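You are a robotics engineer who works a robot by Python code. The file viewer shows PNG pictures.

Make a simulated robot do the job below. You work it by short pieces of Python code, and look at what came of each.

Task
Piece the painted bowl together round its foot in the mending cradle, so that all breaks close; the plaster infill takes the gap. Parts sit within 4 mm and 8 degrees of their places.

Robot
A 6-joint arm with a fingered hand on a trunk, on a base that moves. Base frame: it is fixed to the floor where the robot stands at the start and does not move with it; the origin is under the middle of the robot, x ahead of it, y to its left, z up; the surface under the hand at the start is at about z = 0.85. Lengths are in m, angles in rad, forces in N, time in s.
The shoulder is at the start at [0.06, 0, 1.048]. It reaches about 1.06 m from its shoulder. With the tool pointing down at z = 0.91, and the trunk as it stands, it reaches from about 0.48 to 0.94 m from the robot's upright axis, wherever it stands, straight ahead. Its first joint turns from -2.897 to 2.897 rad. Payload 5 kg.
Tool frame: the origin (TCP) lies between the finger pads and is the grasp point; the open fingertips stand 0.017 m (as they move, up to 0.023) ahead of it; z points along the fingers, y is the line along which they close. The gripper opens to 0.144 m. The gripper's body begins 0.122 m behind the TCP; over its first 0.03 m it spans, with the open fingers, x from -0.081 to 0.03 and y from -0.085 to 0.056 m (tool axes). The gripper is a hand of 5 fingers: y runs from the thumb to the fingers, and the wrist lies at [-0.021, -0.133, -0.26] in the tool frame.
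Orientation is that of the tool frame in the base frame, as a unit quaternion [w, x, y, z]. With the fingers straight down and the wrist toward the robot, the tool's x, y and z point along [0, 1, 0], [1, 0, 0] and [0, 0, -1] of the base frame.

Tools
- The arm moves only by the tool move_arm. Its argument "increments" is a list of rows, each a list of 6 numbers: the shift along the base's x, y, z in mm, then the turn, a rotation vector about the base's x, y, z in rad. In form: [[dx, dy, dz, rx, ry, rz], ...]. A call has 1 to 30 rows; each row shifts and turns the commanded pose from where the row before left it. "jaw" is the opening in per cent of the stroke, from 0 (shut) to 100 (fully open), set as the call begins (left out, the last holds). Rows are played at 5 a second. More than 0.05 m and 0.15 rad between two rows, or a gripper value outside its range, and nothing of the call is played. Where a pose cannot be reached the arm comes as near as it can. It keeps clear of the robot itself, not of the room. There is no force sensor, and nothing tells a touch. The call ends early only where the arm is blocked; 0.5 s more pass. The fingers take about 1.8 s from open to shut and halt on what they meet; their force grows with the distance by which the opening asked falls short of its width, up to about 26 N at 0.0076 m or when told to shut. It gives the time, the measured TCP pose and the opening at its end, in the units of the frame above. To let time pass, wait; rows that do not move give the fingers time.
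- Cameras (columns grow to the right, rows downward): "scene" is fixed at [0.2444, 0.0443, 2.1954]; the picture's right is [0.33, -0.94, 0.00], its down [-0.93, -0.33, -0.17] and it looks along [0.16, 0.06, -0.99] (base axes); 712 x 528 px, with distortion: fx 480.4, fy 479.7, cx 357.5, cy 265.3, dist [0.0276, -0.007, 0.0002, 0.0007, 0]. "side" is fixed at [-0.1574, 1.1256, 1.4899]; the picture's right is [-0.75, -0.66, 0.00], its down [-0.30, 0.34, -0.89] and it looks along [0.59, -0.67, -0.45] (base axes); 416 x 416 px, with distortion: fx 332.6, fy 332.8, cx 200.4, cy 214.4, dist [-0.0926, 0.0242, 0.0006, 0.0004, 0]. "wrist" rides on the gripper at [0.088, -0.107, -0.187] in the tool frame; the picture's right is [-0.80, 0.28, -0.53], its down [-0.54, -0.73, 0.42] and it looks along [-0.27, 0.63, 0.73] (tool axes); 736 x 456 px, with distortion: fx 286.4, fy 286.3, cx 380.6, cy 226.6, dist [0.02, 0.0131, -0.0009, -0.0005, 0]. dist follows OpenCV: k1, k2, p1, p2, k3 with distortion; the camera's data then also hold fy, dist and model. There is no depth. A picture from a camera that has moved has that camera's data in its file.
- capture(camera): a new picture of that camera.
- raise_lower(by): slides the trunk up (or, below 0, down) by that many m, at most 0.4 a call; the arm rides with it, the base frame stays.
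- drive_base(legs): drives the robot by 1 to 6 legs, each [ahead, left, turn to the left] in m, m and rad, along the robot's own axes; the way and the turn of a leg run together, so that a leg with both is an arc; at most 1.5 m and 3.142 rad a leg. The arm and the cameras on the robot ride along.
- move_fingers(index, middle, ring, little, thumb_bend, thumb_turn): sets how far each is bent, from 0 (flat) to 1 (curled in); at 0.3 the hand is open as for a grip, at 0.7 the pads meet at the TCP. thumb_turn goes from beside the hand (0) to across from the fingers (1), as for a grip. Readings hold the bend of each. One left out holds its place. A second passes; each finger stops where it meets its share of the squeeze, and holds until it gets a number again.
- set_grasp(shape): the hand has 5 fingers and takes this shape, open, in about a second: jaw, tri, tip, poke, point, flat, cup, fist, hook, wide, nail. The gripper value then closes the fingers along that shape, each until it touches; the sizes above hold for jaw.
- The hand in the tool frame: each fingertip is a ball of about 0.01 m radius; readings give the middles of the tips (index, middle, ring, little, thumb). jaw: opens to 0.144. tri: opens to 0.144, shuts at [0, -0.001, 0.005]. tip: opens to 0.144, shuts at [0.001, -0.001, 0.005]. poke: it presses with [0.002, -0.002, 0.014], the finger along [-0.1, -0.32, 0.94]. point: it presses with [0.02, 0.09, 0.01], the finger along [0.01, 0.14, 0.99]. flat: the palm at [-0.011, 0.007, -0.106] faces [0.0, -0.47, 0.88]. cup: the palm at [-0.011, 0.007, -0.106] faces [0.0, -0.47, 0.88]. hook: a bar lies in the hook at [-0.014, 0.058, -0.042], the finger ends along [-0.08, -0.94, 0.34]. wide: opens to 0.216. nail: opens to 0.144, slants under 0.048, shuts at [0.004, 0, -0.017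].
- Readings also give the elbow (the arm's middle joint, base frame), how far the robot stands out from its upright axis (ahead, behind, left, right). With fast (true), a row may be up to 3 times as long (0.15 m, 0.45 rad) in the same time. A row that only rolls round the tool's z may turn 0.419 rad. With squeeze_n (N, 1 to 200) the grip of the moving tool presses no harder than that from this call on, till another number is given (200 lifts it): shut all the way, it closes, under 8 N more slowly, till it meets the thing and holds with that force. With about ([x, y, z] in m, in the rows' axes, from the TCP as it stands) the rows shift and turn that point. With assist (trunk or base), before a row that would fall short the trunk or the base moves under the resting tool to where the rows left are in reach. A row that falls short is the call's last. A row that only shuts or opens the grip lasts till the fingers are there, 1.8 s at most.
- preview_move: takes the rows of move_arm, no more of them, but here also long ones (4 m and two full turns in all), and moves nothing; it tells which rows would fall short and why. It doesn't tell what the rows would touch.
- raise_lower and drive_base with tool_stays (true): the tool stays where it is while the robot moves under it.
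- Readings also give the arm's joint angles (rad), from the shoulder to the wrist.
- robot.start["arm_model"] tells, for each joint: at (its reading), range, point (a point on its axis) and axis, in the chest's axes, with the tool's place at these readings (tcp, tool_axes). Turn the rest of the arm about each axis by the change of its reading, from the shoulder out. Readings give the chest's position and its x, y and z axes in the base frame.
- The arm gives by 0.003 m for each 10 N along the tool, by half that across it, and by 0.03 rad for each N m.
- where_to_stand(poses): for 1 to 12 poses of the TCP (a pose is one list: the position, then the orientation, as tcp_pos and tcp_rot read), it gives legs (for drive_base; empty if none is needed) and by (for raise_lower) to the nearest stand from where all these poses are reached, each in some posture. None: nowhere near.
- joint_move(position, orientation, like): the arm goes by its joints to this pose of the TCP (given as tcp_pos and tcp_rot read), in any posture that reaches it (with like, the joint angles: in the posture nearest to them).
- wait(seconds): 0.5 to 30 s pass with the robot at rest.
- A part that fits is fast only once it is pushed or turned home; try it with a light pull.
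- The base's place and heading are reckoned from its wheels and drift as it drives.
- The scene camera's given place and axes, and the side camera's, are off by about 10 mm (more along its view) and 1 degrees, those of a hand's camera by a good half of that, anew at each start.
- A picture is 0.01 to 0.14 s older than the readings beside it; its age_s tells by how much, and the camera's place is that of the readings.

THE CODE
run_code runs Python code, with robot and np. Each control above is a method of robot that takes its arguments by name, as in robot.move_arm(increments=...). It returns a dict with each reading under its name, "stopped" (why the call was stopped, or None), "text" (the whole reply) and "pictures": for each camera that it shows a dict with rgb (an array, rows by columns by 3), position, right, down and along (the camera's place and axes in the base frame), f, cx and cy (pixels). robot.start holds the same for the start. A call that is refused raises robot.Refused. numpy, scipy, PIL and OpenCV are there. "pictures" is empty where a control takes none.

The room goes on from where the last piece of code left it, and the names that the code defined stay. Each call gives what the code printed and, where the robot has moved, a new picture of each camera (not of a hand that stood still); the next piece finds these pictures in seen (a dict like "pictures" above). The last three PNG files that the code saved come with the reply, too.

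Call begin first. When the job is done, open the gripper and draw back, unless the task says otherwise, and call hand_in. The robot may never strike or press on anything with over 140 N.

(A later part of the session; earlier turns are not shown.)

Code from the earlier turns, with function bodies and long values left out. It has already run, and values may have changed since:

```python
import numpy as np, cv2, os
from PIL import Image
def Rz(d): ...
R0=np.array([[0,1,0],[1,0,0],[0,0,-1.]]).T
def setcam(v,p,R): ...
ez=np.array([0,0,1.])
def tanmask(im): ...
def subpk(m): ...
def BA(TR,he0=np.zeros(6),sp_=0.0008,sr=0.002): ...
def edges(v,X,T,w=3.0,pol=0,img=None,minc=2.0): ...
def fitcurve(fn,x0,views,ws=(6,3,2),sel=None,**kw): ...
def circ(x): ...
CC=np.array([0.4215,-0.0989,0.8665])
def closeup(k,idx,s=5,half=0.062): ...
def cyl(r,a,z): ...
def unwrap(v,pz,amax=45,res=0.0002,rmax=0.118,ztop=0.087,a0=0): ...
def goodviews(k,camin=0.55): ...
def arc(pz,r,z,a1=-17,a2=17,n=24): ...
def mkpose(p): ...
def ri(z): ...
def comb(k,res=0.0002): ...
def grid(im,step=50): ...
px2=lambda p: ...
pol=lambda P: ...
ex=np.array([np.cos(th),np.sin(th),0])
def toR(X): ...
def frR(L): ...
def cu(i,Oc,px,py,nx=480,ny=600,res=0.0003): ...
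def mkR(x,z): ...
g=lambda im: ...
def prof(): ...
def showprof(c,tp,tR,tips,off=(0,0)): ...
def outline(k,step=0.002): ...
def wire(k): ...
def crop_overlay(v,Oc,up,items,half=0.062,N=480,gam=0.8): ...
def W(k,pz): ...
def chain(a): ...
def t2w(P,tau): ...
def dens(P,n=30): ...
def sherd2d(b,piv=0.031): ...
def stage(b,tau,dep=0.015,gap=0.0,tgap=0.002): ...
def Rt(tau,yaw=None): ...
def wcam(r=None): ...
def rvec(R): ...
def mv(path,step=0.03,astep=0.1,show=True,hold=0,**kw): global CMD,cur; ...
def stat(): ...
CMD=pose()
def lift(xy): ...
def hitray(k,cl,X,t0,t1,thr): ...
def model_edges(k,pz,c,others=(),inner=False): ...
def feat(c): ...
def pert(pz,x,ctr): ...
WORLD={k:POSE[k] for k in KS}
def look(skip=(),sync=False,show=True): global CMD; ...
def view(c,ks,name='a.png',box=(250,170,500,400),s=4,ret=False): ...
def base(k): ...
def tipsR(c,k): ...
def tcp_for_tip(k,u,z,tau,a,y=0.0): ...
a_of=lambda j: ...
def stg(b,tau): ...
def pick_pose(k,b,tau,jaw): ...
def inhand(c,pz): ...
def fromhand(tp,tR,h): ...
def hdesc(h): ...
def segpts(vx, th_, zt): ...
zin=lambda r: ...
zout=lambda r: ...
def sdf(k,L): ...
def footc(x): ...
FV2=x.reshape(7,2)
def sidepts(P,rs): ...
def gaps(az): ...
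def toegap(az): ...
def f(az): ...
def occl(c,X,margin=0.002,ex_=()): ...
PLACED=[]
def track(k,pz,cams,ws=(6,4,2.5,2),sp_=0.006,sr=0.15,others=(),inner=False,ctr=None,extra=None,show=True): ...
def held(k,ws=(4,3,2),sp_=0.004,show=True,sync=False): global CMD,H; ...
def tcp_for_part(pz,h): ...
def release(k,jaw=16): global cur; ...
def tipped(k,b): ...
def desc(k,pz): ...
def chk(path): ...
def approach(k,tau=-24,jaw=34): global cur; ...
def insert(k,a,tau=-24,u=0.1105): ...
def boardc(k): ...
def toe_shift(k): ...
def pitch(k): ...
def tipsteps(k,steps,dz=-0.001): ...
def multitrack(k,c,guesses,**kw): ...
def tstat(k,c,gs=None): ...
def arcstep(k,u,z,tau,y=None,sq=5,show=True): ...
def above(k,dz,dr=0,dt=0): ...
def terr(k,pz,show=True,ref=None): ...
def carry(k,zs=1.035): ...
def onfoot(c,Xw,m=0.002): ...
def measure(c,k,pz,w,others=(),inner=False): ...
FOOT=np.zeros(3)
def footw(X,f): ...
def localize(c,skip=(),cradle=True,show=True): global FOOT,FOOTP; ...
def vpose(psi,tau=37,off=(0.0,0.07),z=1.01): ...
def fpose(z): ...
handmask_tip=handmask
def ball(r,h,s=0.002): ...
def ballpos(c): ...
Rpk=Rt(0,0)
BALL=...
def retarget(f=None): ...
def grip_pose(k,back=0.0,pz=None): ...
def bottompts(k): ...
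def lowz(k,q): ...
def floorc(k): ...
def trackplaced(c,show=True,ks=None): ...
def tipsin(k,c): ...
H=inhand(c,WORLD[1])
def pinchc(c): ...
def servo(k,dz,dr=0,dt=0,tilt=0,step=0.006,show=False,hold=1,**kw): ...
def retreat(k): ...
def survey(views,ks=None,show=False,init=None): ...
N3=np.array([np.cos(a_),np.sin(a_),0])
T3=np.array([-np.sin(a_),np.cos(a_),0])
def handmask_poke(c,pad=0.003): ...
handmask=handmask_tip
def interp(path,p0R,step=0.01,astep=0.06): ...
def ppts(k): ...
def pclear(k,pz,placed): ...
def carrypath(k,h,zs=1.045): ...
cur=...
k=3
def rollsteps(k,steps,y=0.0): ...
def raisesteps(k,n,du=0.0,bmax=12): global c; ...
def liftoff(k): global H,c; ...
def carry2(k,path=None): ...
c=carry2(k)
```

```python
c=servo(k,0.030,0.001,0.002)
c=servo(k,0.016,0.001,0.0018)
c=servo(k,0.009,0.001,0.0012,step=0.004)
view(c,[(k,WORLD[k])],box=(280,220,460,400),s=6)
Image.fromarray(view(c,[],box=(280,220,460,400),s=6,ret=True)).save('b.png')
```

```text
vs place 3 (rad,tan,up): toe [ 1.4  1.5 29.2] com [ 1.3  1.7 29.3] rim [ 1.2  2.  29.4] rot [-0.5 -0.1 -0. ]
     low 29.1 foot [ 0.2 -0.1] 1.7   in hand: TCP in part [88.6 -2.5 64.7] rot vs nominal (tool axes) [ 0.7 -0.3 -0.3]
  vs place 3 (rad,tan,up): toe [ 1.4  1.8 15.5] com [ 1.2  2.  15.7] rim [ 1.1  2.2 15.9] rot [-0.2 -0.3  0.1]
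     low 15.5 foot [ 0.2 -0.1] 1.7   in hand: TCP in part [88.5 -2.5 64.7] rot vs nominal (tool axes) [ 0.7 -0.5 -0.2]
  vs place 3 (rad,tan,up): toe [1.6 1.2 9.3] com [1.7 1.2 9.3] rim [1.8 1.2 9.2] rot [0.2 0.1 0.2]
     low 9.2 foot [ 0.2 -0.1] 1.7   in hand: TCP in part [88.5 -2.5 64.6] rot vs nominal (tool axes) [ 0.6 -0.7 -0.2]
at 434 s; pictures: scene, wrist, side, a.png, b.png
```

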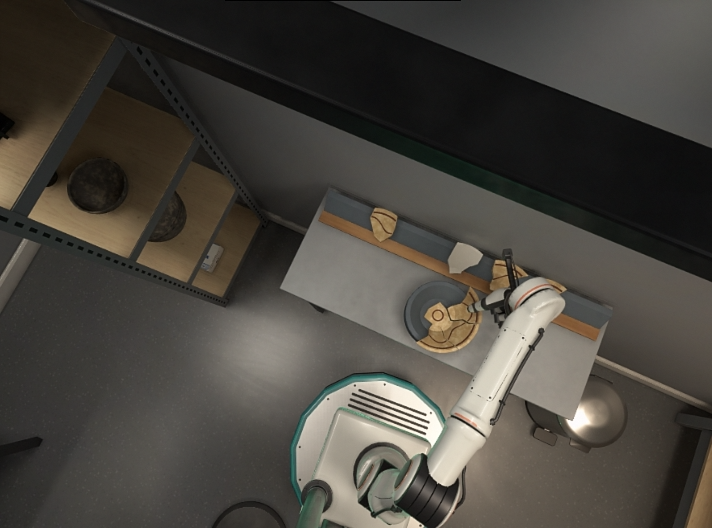

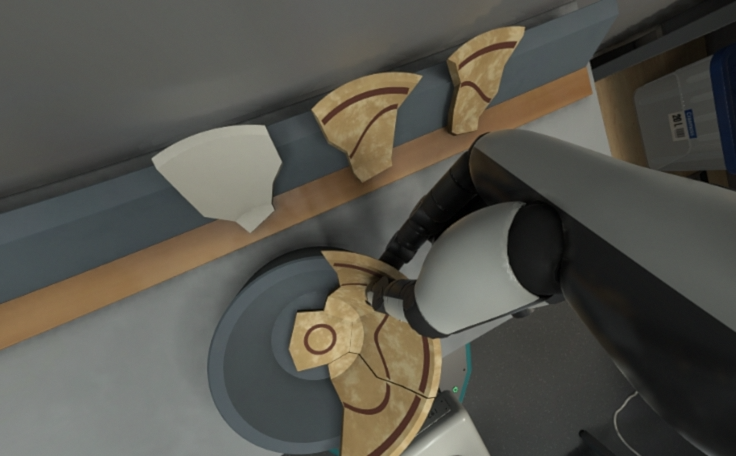

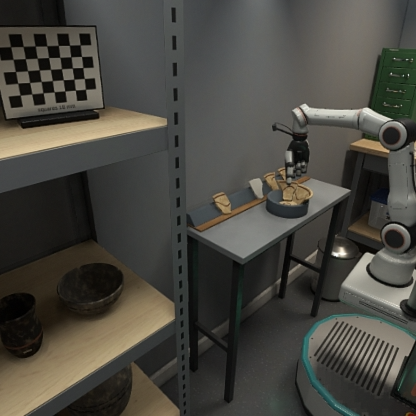

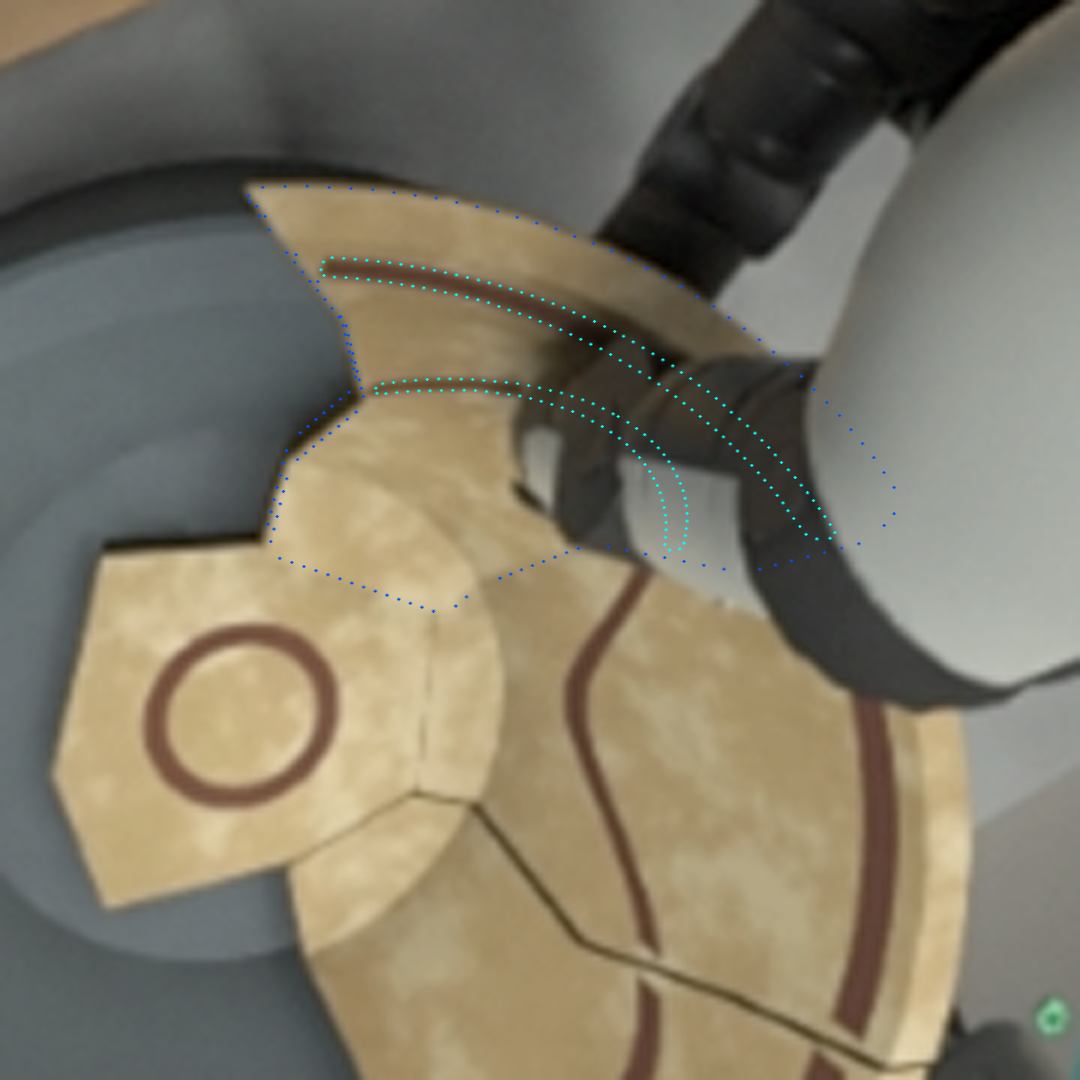

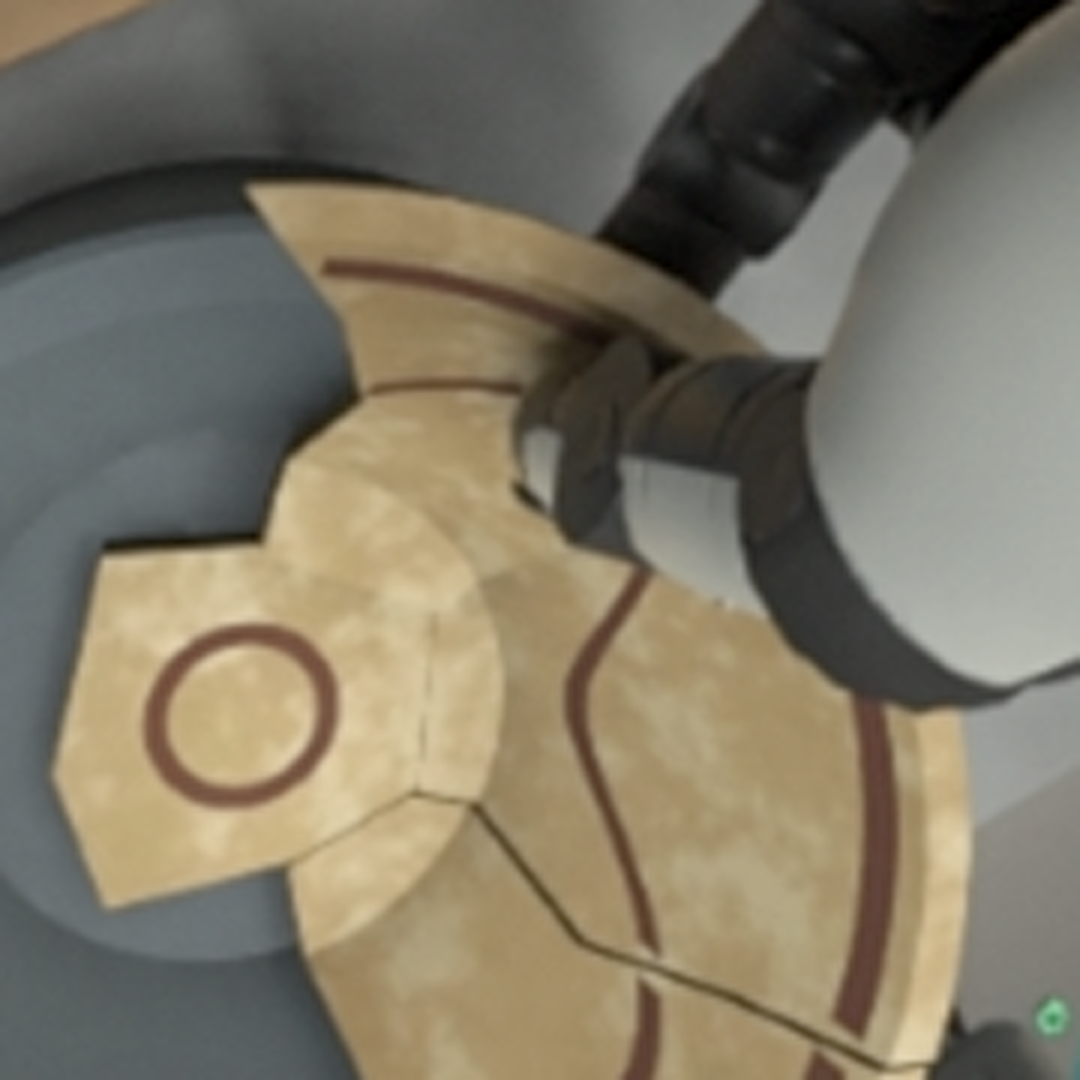

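```python
c=servo(k,0.004,0.0007,0.0005,step=0.003)
c=servo(k,0.0012,0.0003,0.0,step=0.002)
view(c,[(k,WORLD[k])],box=(280,220,460,400),s=6)
Image.fromarray(view(c,[],box=(280,220,460,400),s=6,ret=True)).save('b.png')
```

```text
vs place 3 (rad,tan,up): toe [ 0.2 -0.3  4. ] com [ 0.2 -0.6  4. ] rim [ 0.2 -0.8  4. ] rot [-0.1 -0.  -0.4]
     low 3.9 foot [1.1 0.6] 1.3   in hand: TCP in part [88.5 -2.4 64.6] rot vs nominal (tool axes) [ 0.5 -0.5 -0.2]
  vs place 3 (rad,tan,up): toe [-0.1 -0.1  1.3] com [-0.2  0.   1.5] rim [-0.4  0.2  1.6] rot [-0.3 -0.3 -0. ]
     low 1.2 foot [1.1 0.8] 1.3   in hand: TCP in part [88.5 -2.4 64.5] rot vs nominal (tool axes) [ 0.2 -0.5  0. ]
at 435 s; pictures: scene, wrist, side, a.png, b.png
```

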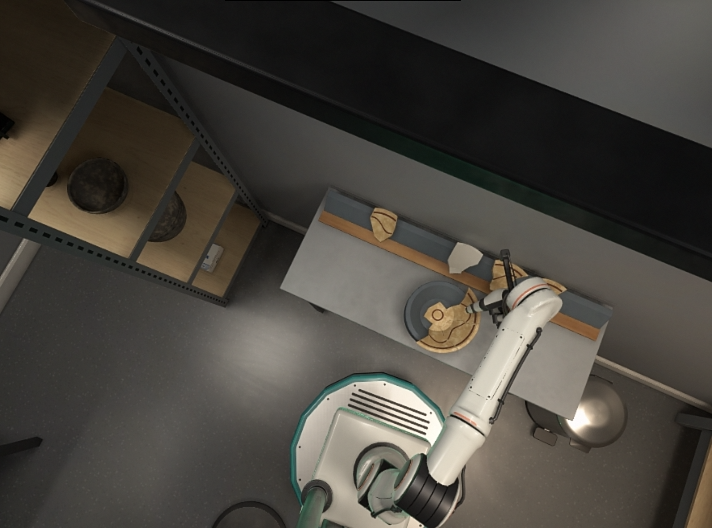

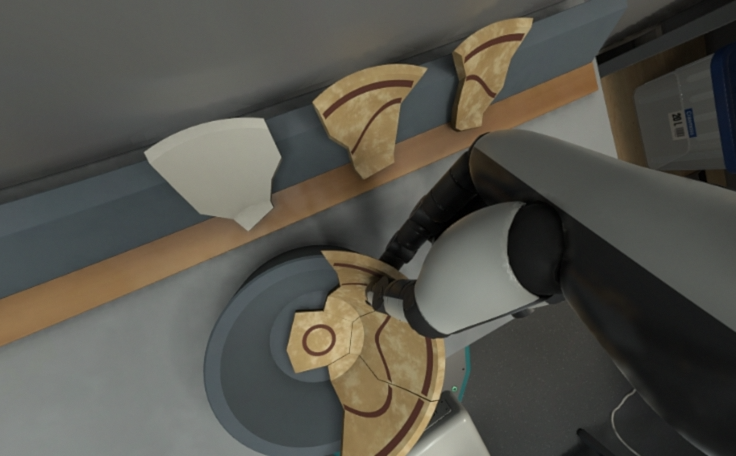

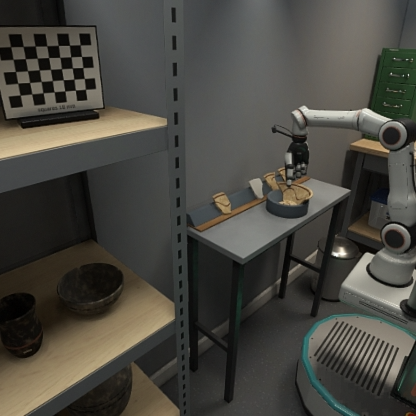

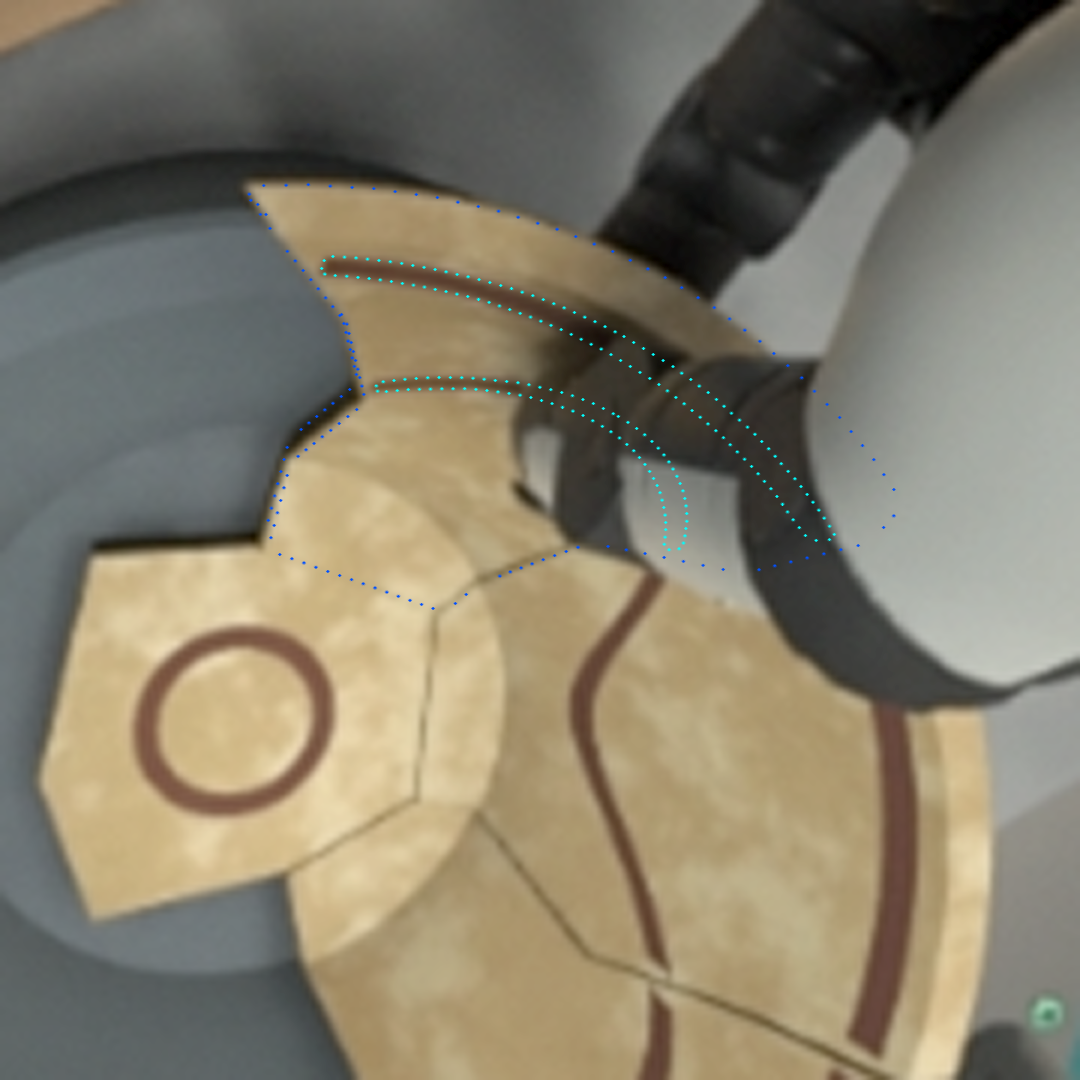

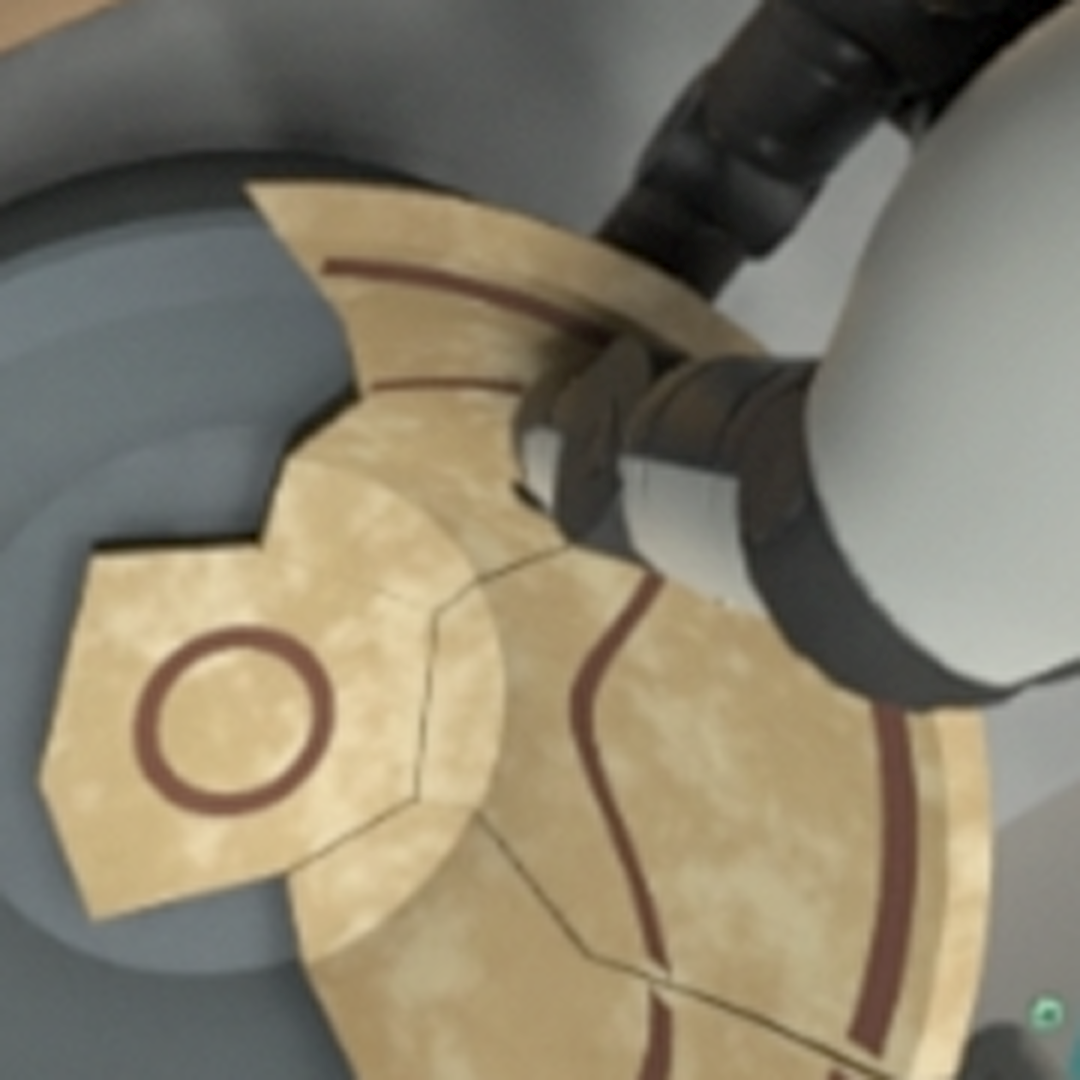

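```python
c=servo(k,0.0,0.0004,0.0002,step=0.002)
def letgo(k):
    global c
    mv([CMD],jaw=0,squeeze_n=2,hold=5,show=False); c=held(k,show=False); terr(k,WORLD[k]); print('foot',(FOOT[:2]*1000).round(1))
    mv([CMD],jaw=9,hold=5,show=False); PLACED.append(k); c=look(show=False); print('foot',(FOOT[:2]*1000).round(1),cur['gripper_width'])
    retreat(k)
letgo(k)
cams=survey([vpose(-60,25,(0.02,0.07)),vpose(-20,20,(0.03,0.08))],init=[k])
c=cams[-1]
view(c,[],box=(190,120,440,340))
```

```text
vs place 3 (rad,tan,up): toe [-1.7  0.8  2.2] com [-0.3  0.8  0.3] rim [ 1.1  0.9 -1.1] rot [-0.1  2.6  0. ]
     low 1.4 foot [1.4 3.1] 1.3   in hand: TCP in part [88.6 -2.3 65. ] rot vs nominal (tool axes) [ 2.6 -0.8  0.2]
  vs place 3 (rad,tan,up): toe [-2.4  0.   0.2] com [-1.1  0.2 -1.5] rim [ 0.2  0.4 -2.7] rot [-0.3  2.3  0. ]
foot [1.4 3.2]
foot [1.4 3.2] 0.0117
foot [1.3 3.3] 1.6
  vs place 7 (rad,tan,up): toe [-1.6 -0.1  0.7] com [-0.8 -0.4 -0.3] rim [ 0.1 -0.6 -1.2] rot [0.5 1.5 0.1]
  vs place 1 (rad,tan,up): toe [-1.6 -0.8  0.2] com [-0.5 -0.5 -1.2] rim [ 0.5 -0.3 -2.2] rot [-0.2  1.9  0.2]
  vs place 3 (rad,tan,up): toe [-2.4  1.2  0.4] com [-1.   0.7 -1.5] rim [ 0.6  0.3 -3. ] rot [ 0.6  2.7 -0.2]
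at 447 s; pictures: scene, wrist, side, a.png
```

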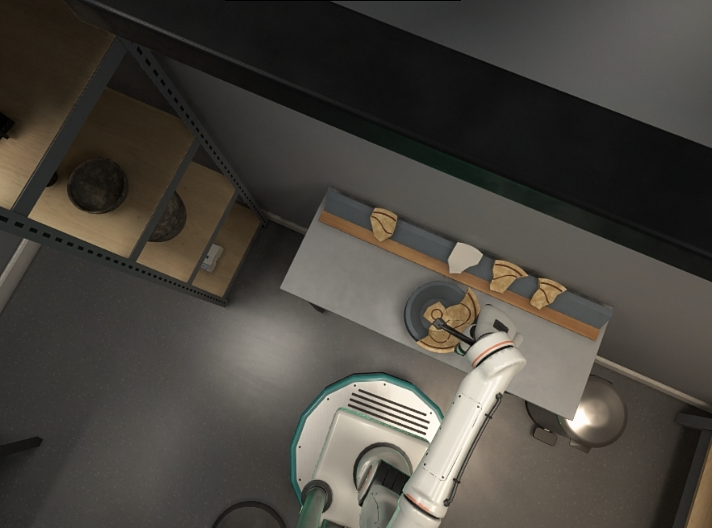

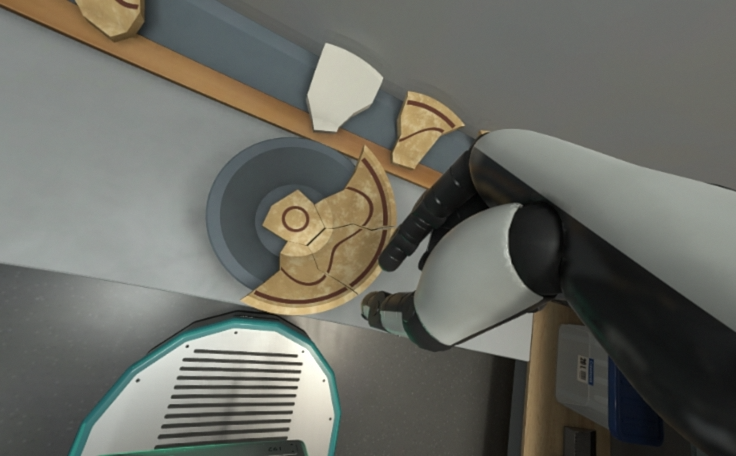

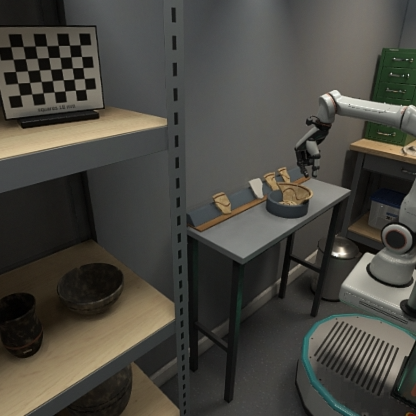

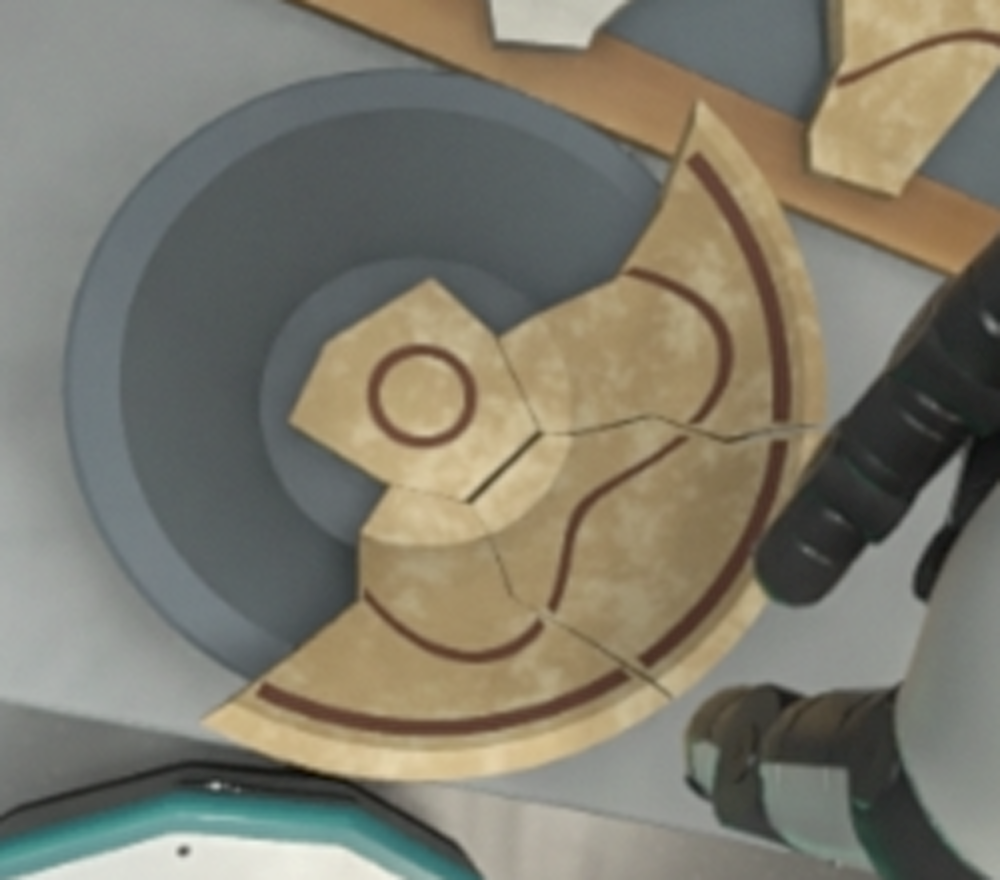

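```python
def footedge(i):
    V=footw(np.c_[FV2,np.zeros(7)],FOOT)-CC; a,b=V[i,:2],V[(i+1)%7,:2]; t=(b-a)/np.linalg.norm(b-a); n=np.array([-t[1],t[0]]); n*=np.sign(n@a)
    return np.r_[n,0],np.array([-n[1],n[0],0]),n@a,np.array([a,b])@np.array([-n[1],n[0]])
def pokein(i,s):
    global N3,T3,handmask,cur,c
    N3,T3,dist,span=footedge(i); print('edge',np.degrees(np.arctan2(N3[1],N3[0])).round(1),round(dist*1000,1),(span*1000).round(1))
    r=dist+0.0088; pth=[ball(r,0.14,s)]
    assert chk(pth+[ball(r,0.0125,s)])
    mv(pth,show=False,hold=1); cur=robot.set_grasp(shape='poke'); handmask=handmask_poke
    mv([ball(r,0.06,s)],step=0.015,hold=2,show=False); c=look(sync=True,show=False); print(ballpos(c))
    mv([ball(r,0.028,s)],step=0.008,hold=1,show=False); c=look(sync=True,show=False); print(ballpos(c))
    mv([ball(r-0.0005,0.0125,s)],step=0.004,hold=1,show=False); c=look(sync=True); print(ballpos(c))
pokein(5,0.002)
view(c,[(j,WORLD[j]) for j in PLACED])
```

```text
edge 79.5 33.9 [21.3 -4. ]
[42.6  9.4 62.1]
[43.9  9.4 31.5]
  loc n 163 med 0.07 corr [-0.6  0.9  0.1] | tcp-cmd [-0.5 -0.5  0.3] [ 0.02  0.02 -0.05] foot [1.1 3.3] 1.5
[42.2 10.8 16. ]
at 456 s; pictures: scene, wrist, side, a.png
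```

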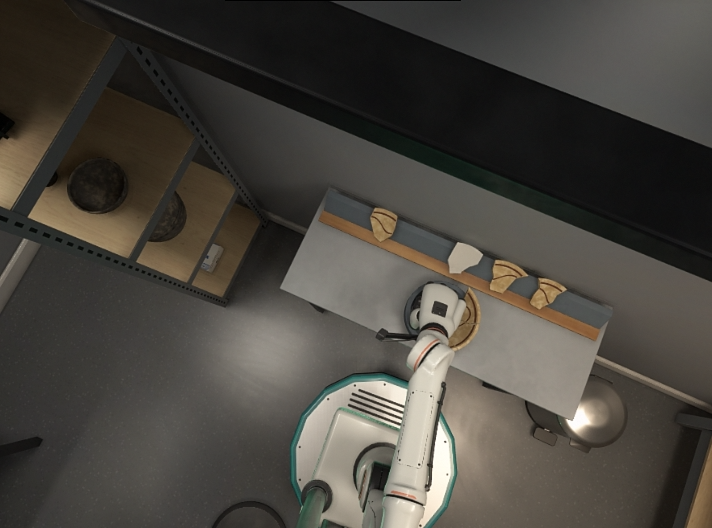

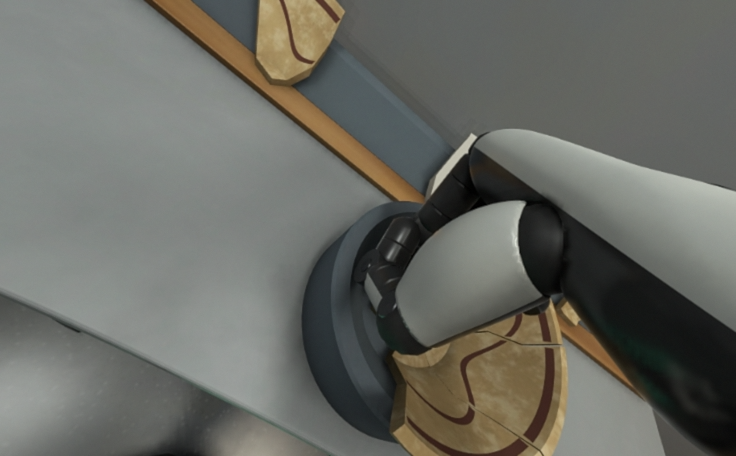

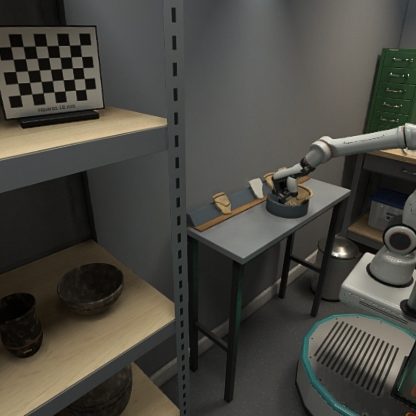

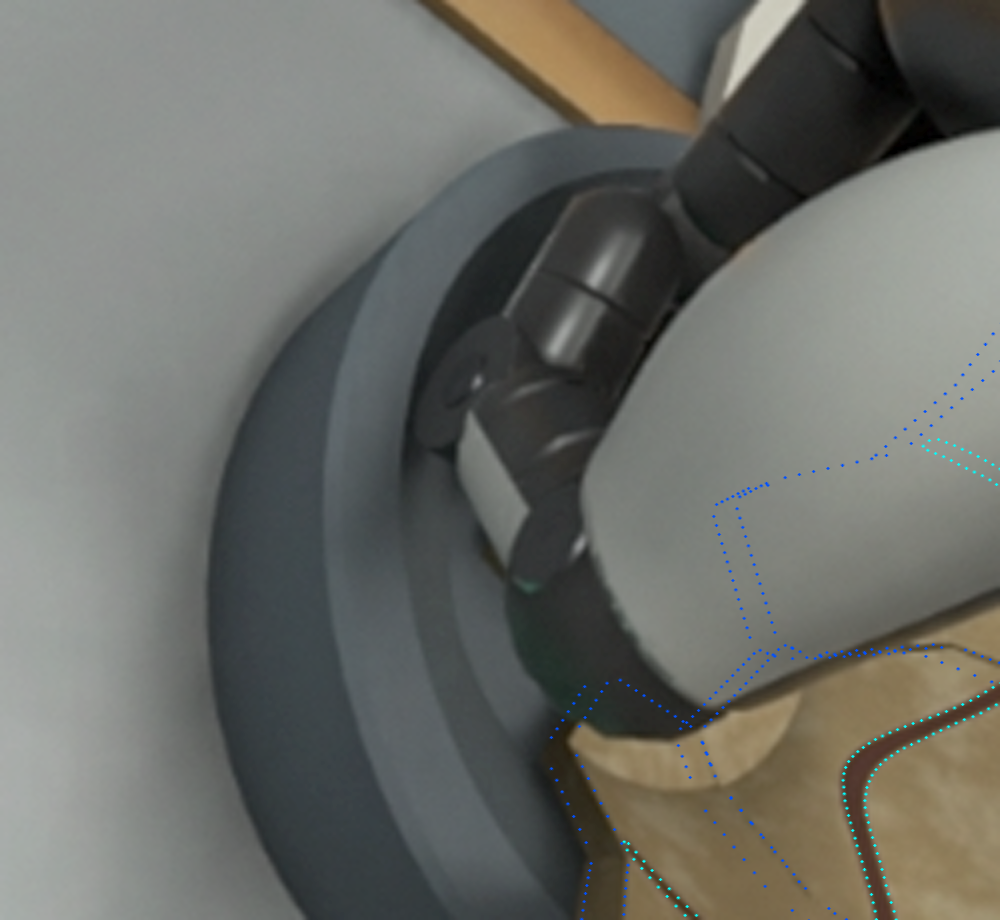

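```python
print(np.round(cur['fingertips'],4),cur['bend'])
mv([(CMD[0]+ez*0.03-N3*0.001,CMD[1]),(CMD[0]+ez*0.13,CMD[1])],step=0.012,hold=1,show=False)
cur=robot.set_grasp(shape='jaw'); print(np.round(cur['fingertips'],4))
cur=robot.set_grasp(shape='poke'); print(np.round(cur['fingertips'],4),cur['bend'])
cur=robot.wait(seconds=1); print(np.round(cur['fingertips'],4),cur['bend'])
```

```text
[[ 0.0048 -0.0096  0.001 ]
 [-0.0132 -0.0054 -0.0667]
 [-0.0368 -0.01   -0.0781]
 [-0.0537 -0.012  -0.0874]
 [ 0.0234  0.005  -0.0505]] [0.73, 0.93, 0.95, 0.96, 1.0, 0.86]
[[ 0.0056  0.0763  0.0056]
 [-0.0154  0.0788  0.0059]
 [-0.039   0.071   0.0016]
 [-0.0607  0.0696 -0.0222]
 [ 0.0003 -0.078   0.0039]]
[[ 0.0035  0.0079  0.0068]
 [-0.0133 -0.0051 -0.0647]
 [-0.036  -0.0112 -0.0747]
 [-0.055  -0.0128 -0.0792]
 [ 0.0147 -0.0009 -0.0534]] [0.66, 0.92, 0.93, 0.92, 1.0, 0.94]
[[ 0.0032  0.0002  0.0046]
 [-0.013  -0.0043 -0.0666]
 [-0.0345 -0.0104 -0.0775]
 [-0.053  -0.0128 -0.0881]
 [ 0.0077 -0.0035 -0.058 ]] [0.71, 0.93, 0.95, 0.96, 1.0, 1.0]
at 462 s; pictures: scene, wrist, side
```

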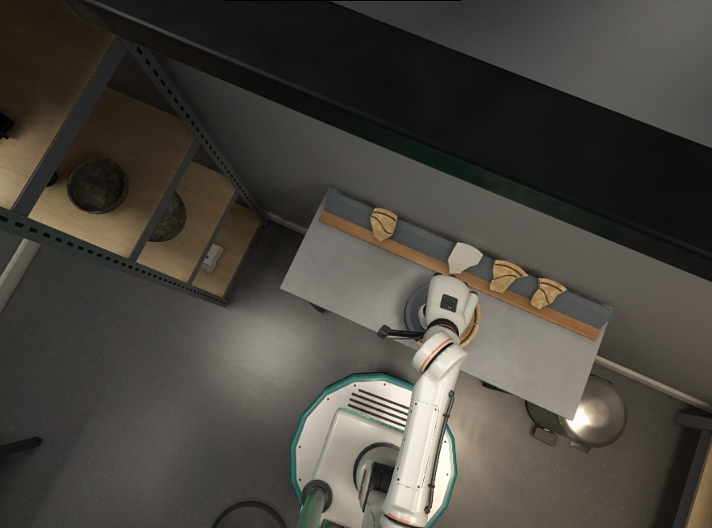

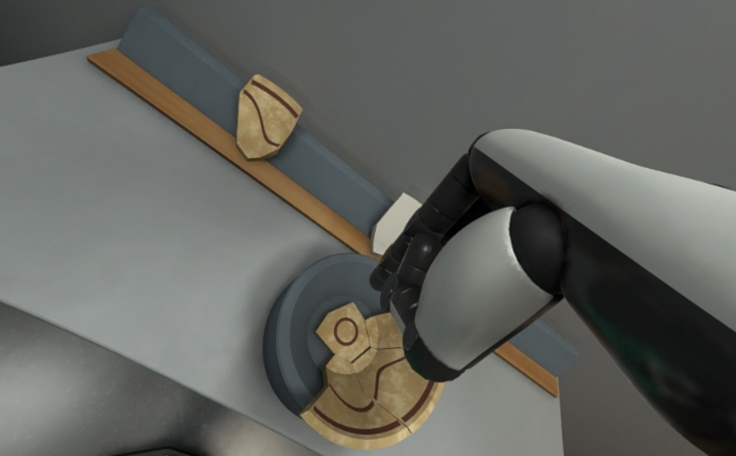

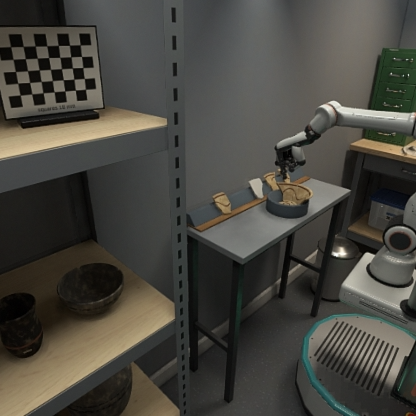

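```python
def pokein(i,s,yaw):
    global N3,T3,handmask,cur,c,Rpk
    Rpk=Rz(yaw)@R0
    N3,T3,dist,span=footedge(i); print('edge',np.degrees(np.arctan2(N3[1],N3[0])).round(1),round(dist*1000,1),(span*1000).round(1))
    r=dist+0.0088; pth=[ball(r,0.14,s)]
    assert chk(pth+[ball(r,0.0125,s)])
    mv(pth,show=False,hold=1)
    if cur['shape']!='poke':
        cur=robot.set_grasp(shape='jaw'); cur=robot.set_grasp(shape='poke'); cur=robot.wait(seconds=1)
    handmask=handmask_poke; assert np.linalg.norm(np.array(cur['fingertips'][0])-BALL)<0.004
    mv([ball(r,0.06,s)],step=0.015,hold=2,show=False); c=look(sync=True,show=False); print(ballpos(c))
    mv([ball(r,0.028,s)],step=0.008,hold=1,show=False); c=look(sync=True,show=False); print(ballpos(c))
    mv([ball(r-0.0005,0.013,s)],step=0.004,hold=1,show=False); c=look(sync=True); print(ballpos(c))
FOOT=np.array([0.0013,0.0033,np.radians(1.6)])
pokein(5,0.002,45)
view(c,[(j,WORLD[j]) for j in PLACED])
```

```text
edge 79.5 34.0 [21.3 -4. ]
[44.8  1.6 59.8]
[44.3  0.3 27.5]
  loc n 433 med 0.09 corr [ 0.1  1.1 -0.7] | tcp-cmd [1.  0.3 1.3] [-0.34 -0.1   0.19] foot [1.3 3.4] 1.8
[44.5  2.3 14.1]
at 468 s; pictures: scene, wrist, side, a.png
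```

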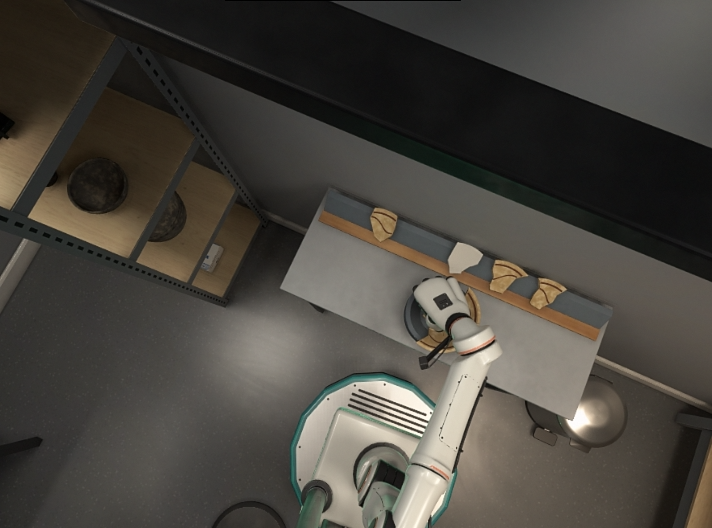

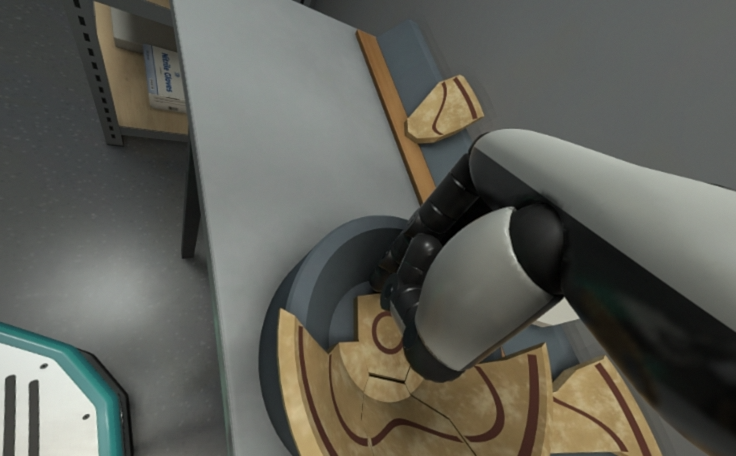

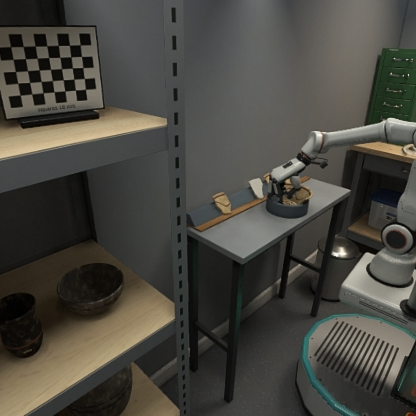

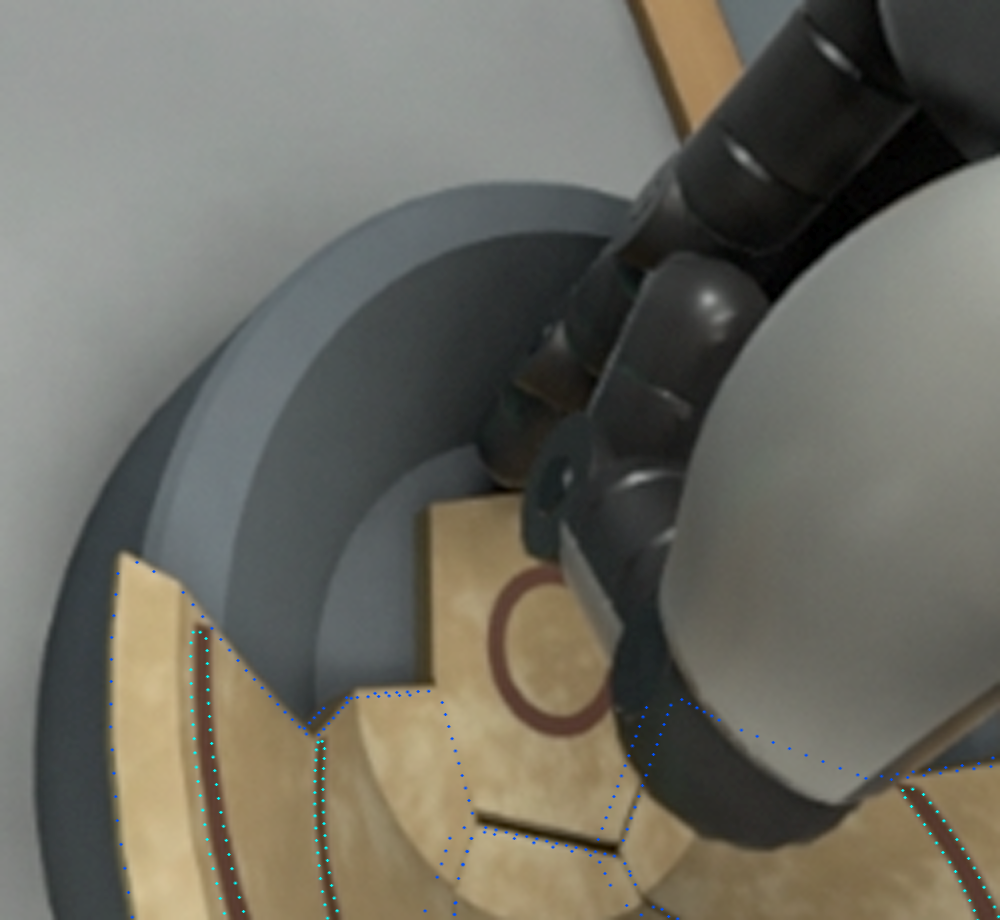

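```python
def pokepush(daz,tgt=0.0005,n=9):
    global c
    d=np.array([np.cos(np.radians(daz)),np.sin(np.radians(daz)),0]); _,_,dist,_=footedge(EDGE)
    b=ballpos(c)/1000
    mv([(CMD[0]-N3*max(0,b[0]-dist-0.0078)+ez*(0.0122-b[2]),CMD[1])],step=0.002,hold=1,show=False); c=look(sync=True,show=False); print(ballpos(c),(FOOT[:2]*1000).round(1))
    for i in range(n):
        off=FOOT[:2]@N3[:2]
        if off<tgt: break
        mv([(CMD[0]-d*min(0.001,max(off-tgt,0.0005)),CMD[1])],step=0.002,hold=1,show=False); c=look(show=False); print(ballpos(c),'foot',(FOOT[:2]*1000).round(1),np.degrees(FOOT[2]).round(1))
    trackplaced(c)
EDGE=5; pokepush(68,tgt=0.0003)
view(c,[(j,WORLD[j]) for j in PLACED],box=(270,230,560,456))
```

```text
[42.2  1.5 12.1] [1.4 3.4]
[41.4  1.3 12.7] foot [1.2 2.8] 2.2
[41.1  0.1 11.8] foot [1.2 2.8] 1.9
[40.4  0.2 11.7] foot [1.2 2.4] 1.9
[38.9  0.3 10.8] foot [0.8 1.2] 2.3
[38.9  2.  12.1] foot [ 0.2 -0. ] 2.9
  vs place 7 (rad,tan,up): toe [-0.8 -0.3 -0.1] com [-0.4  0.3 -0.6] rim [ 0.   0.8 -1. ] rot [0.  0.8 1. ]
  vs place 1 (rad,tan,up): toe [-1.  -1.4  0.1] com [-0.5 -0.4 -0.5] rim [ 0.   0.4 -1. ] rot [-0.6  0.9  0.9]
  vs place 3 (rad,tan,up): toe [-0.9 -0.2 -0.2] com [-1.3  0.4  0.3] rim [-1.7  0.8  0.6] rot [-0.1 -0.6  0.7]
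at 472 s; pictures: scene, wrist, side, a.png
```

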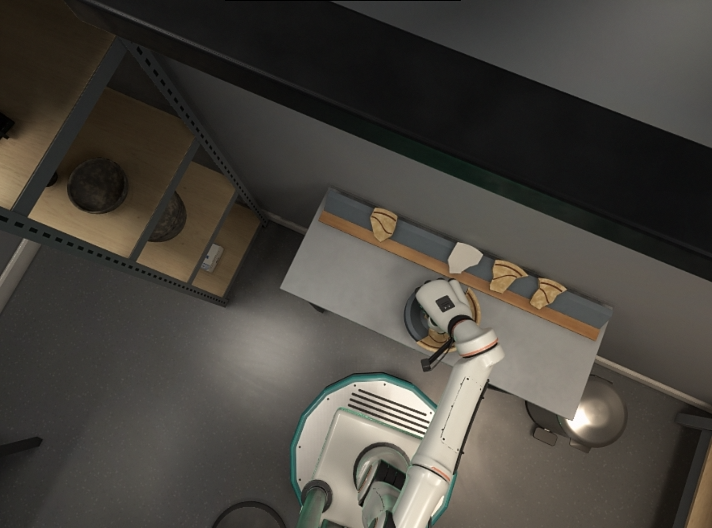

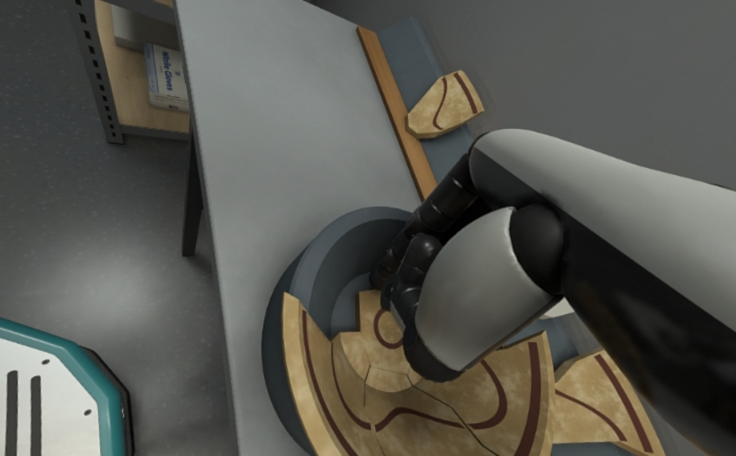

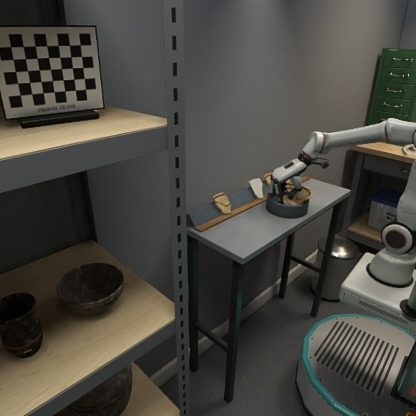

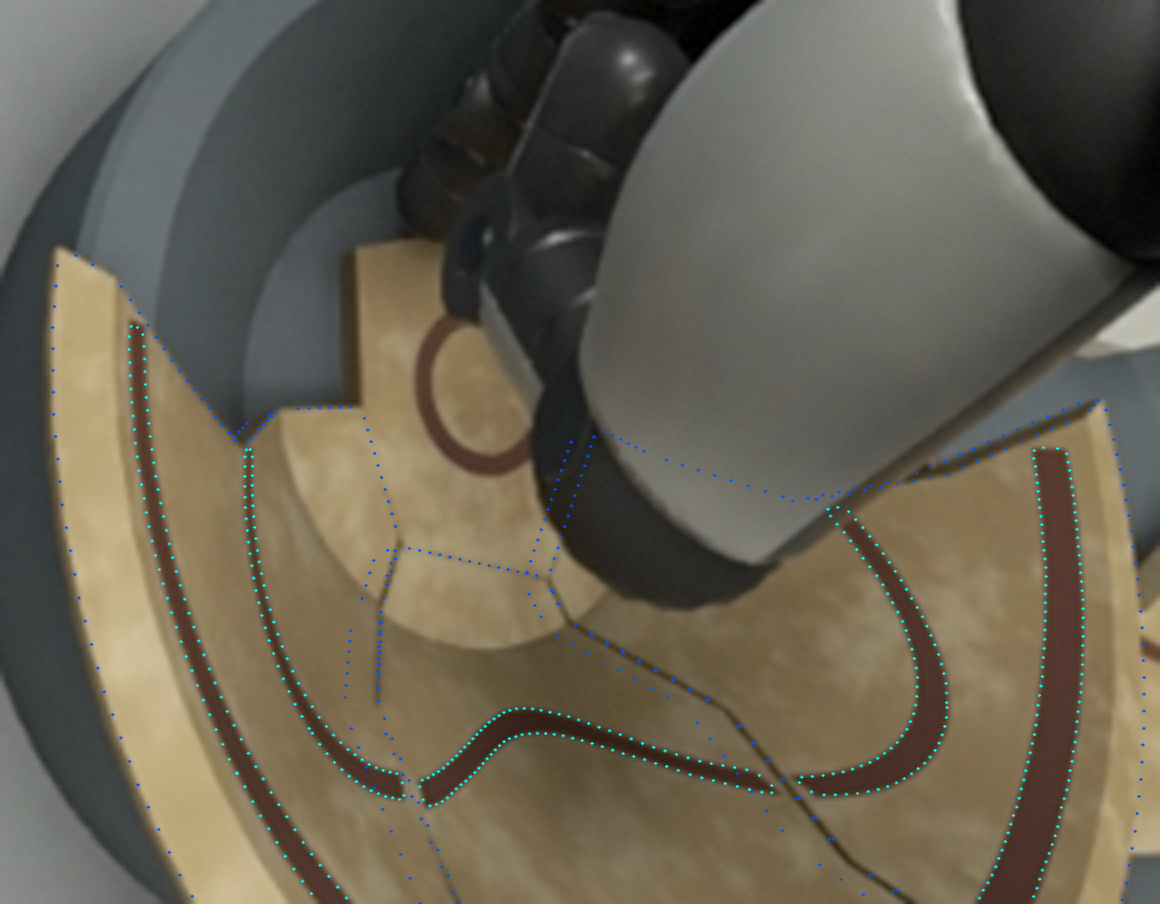

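```python
def pokeout():
    global cur,handmask
    mv([(CMD[0]+N3*0.004+ez*0.001,CMD[1])],step=0.002,show=False)
    mv([(CMD[0]+ez*0.03,CMD[1]),(CMD[0]+ez*0.14-ex*0.01,CMD[1])],step=0.015,hold=1,show=False)
    cur=robot.set_grasp(shape='tip'); handmask=handmask_tip
    mv([CMD],jaw=16,squeeze_n=10,hold=6,show=False)
pokeout()
cams=survey([vpose(30,20,(0.03,0.07)),vpose(-20,20,(0.03,0.08))])
c=cams[-1]
view(c,[],box=(190,120,440,340))
```

```text
foot [0.4 0.1] 2.4
  vs place 7 (rad,tan,up): toe [-0.8  0.  -0.3] com [-0.2  0.4 -1. ] rim [ 0.4  0.7 -1.6] rot [0.2 1.1 0.7]
  vs place 1 (rad,tan,up): toe [-1.1 -1.   0.6] com [-0.3 -0.4 -0.4] rim [ 0.4  0.2 -1.1] rot [-0.7  1.4  0.4]
  vs place 3 (rad,tan,up): toe [-0.7  0.5 -0.1] com [-0.3  0.9 -0.8] rim [ 0.2  1.1 -1.2] rot [0.1 0.9 0.5]
at 485 s; pictures: scene, wrist, side, a.png
```

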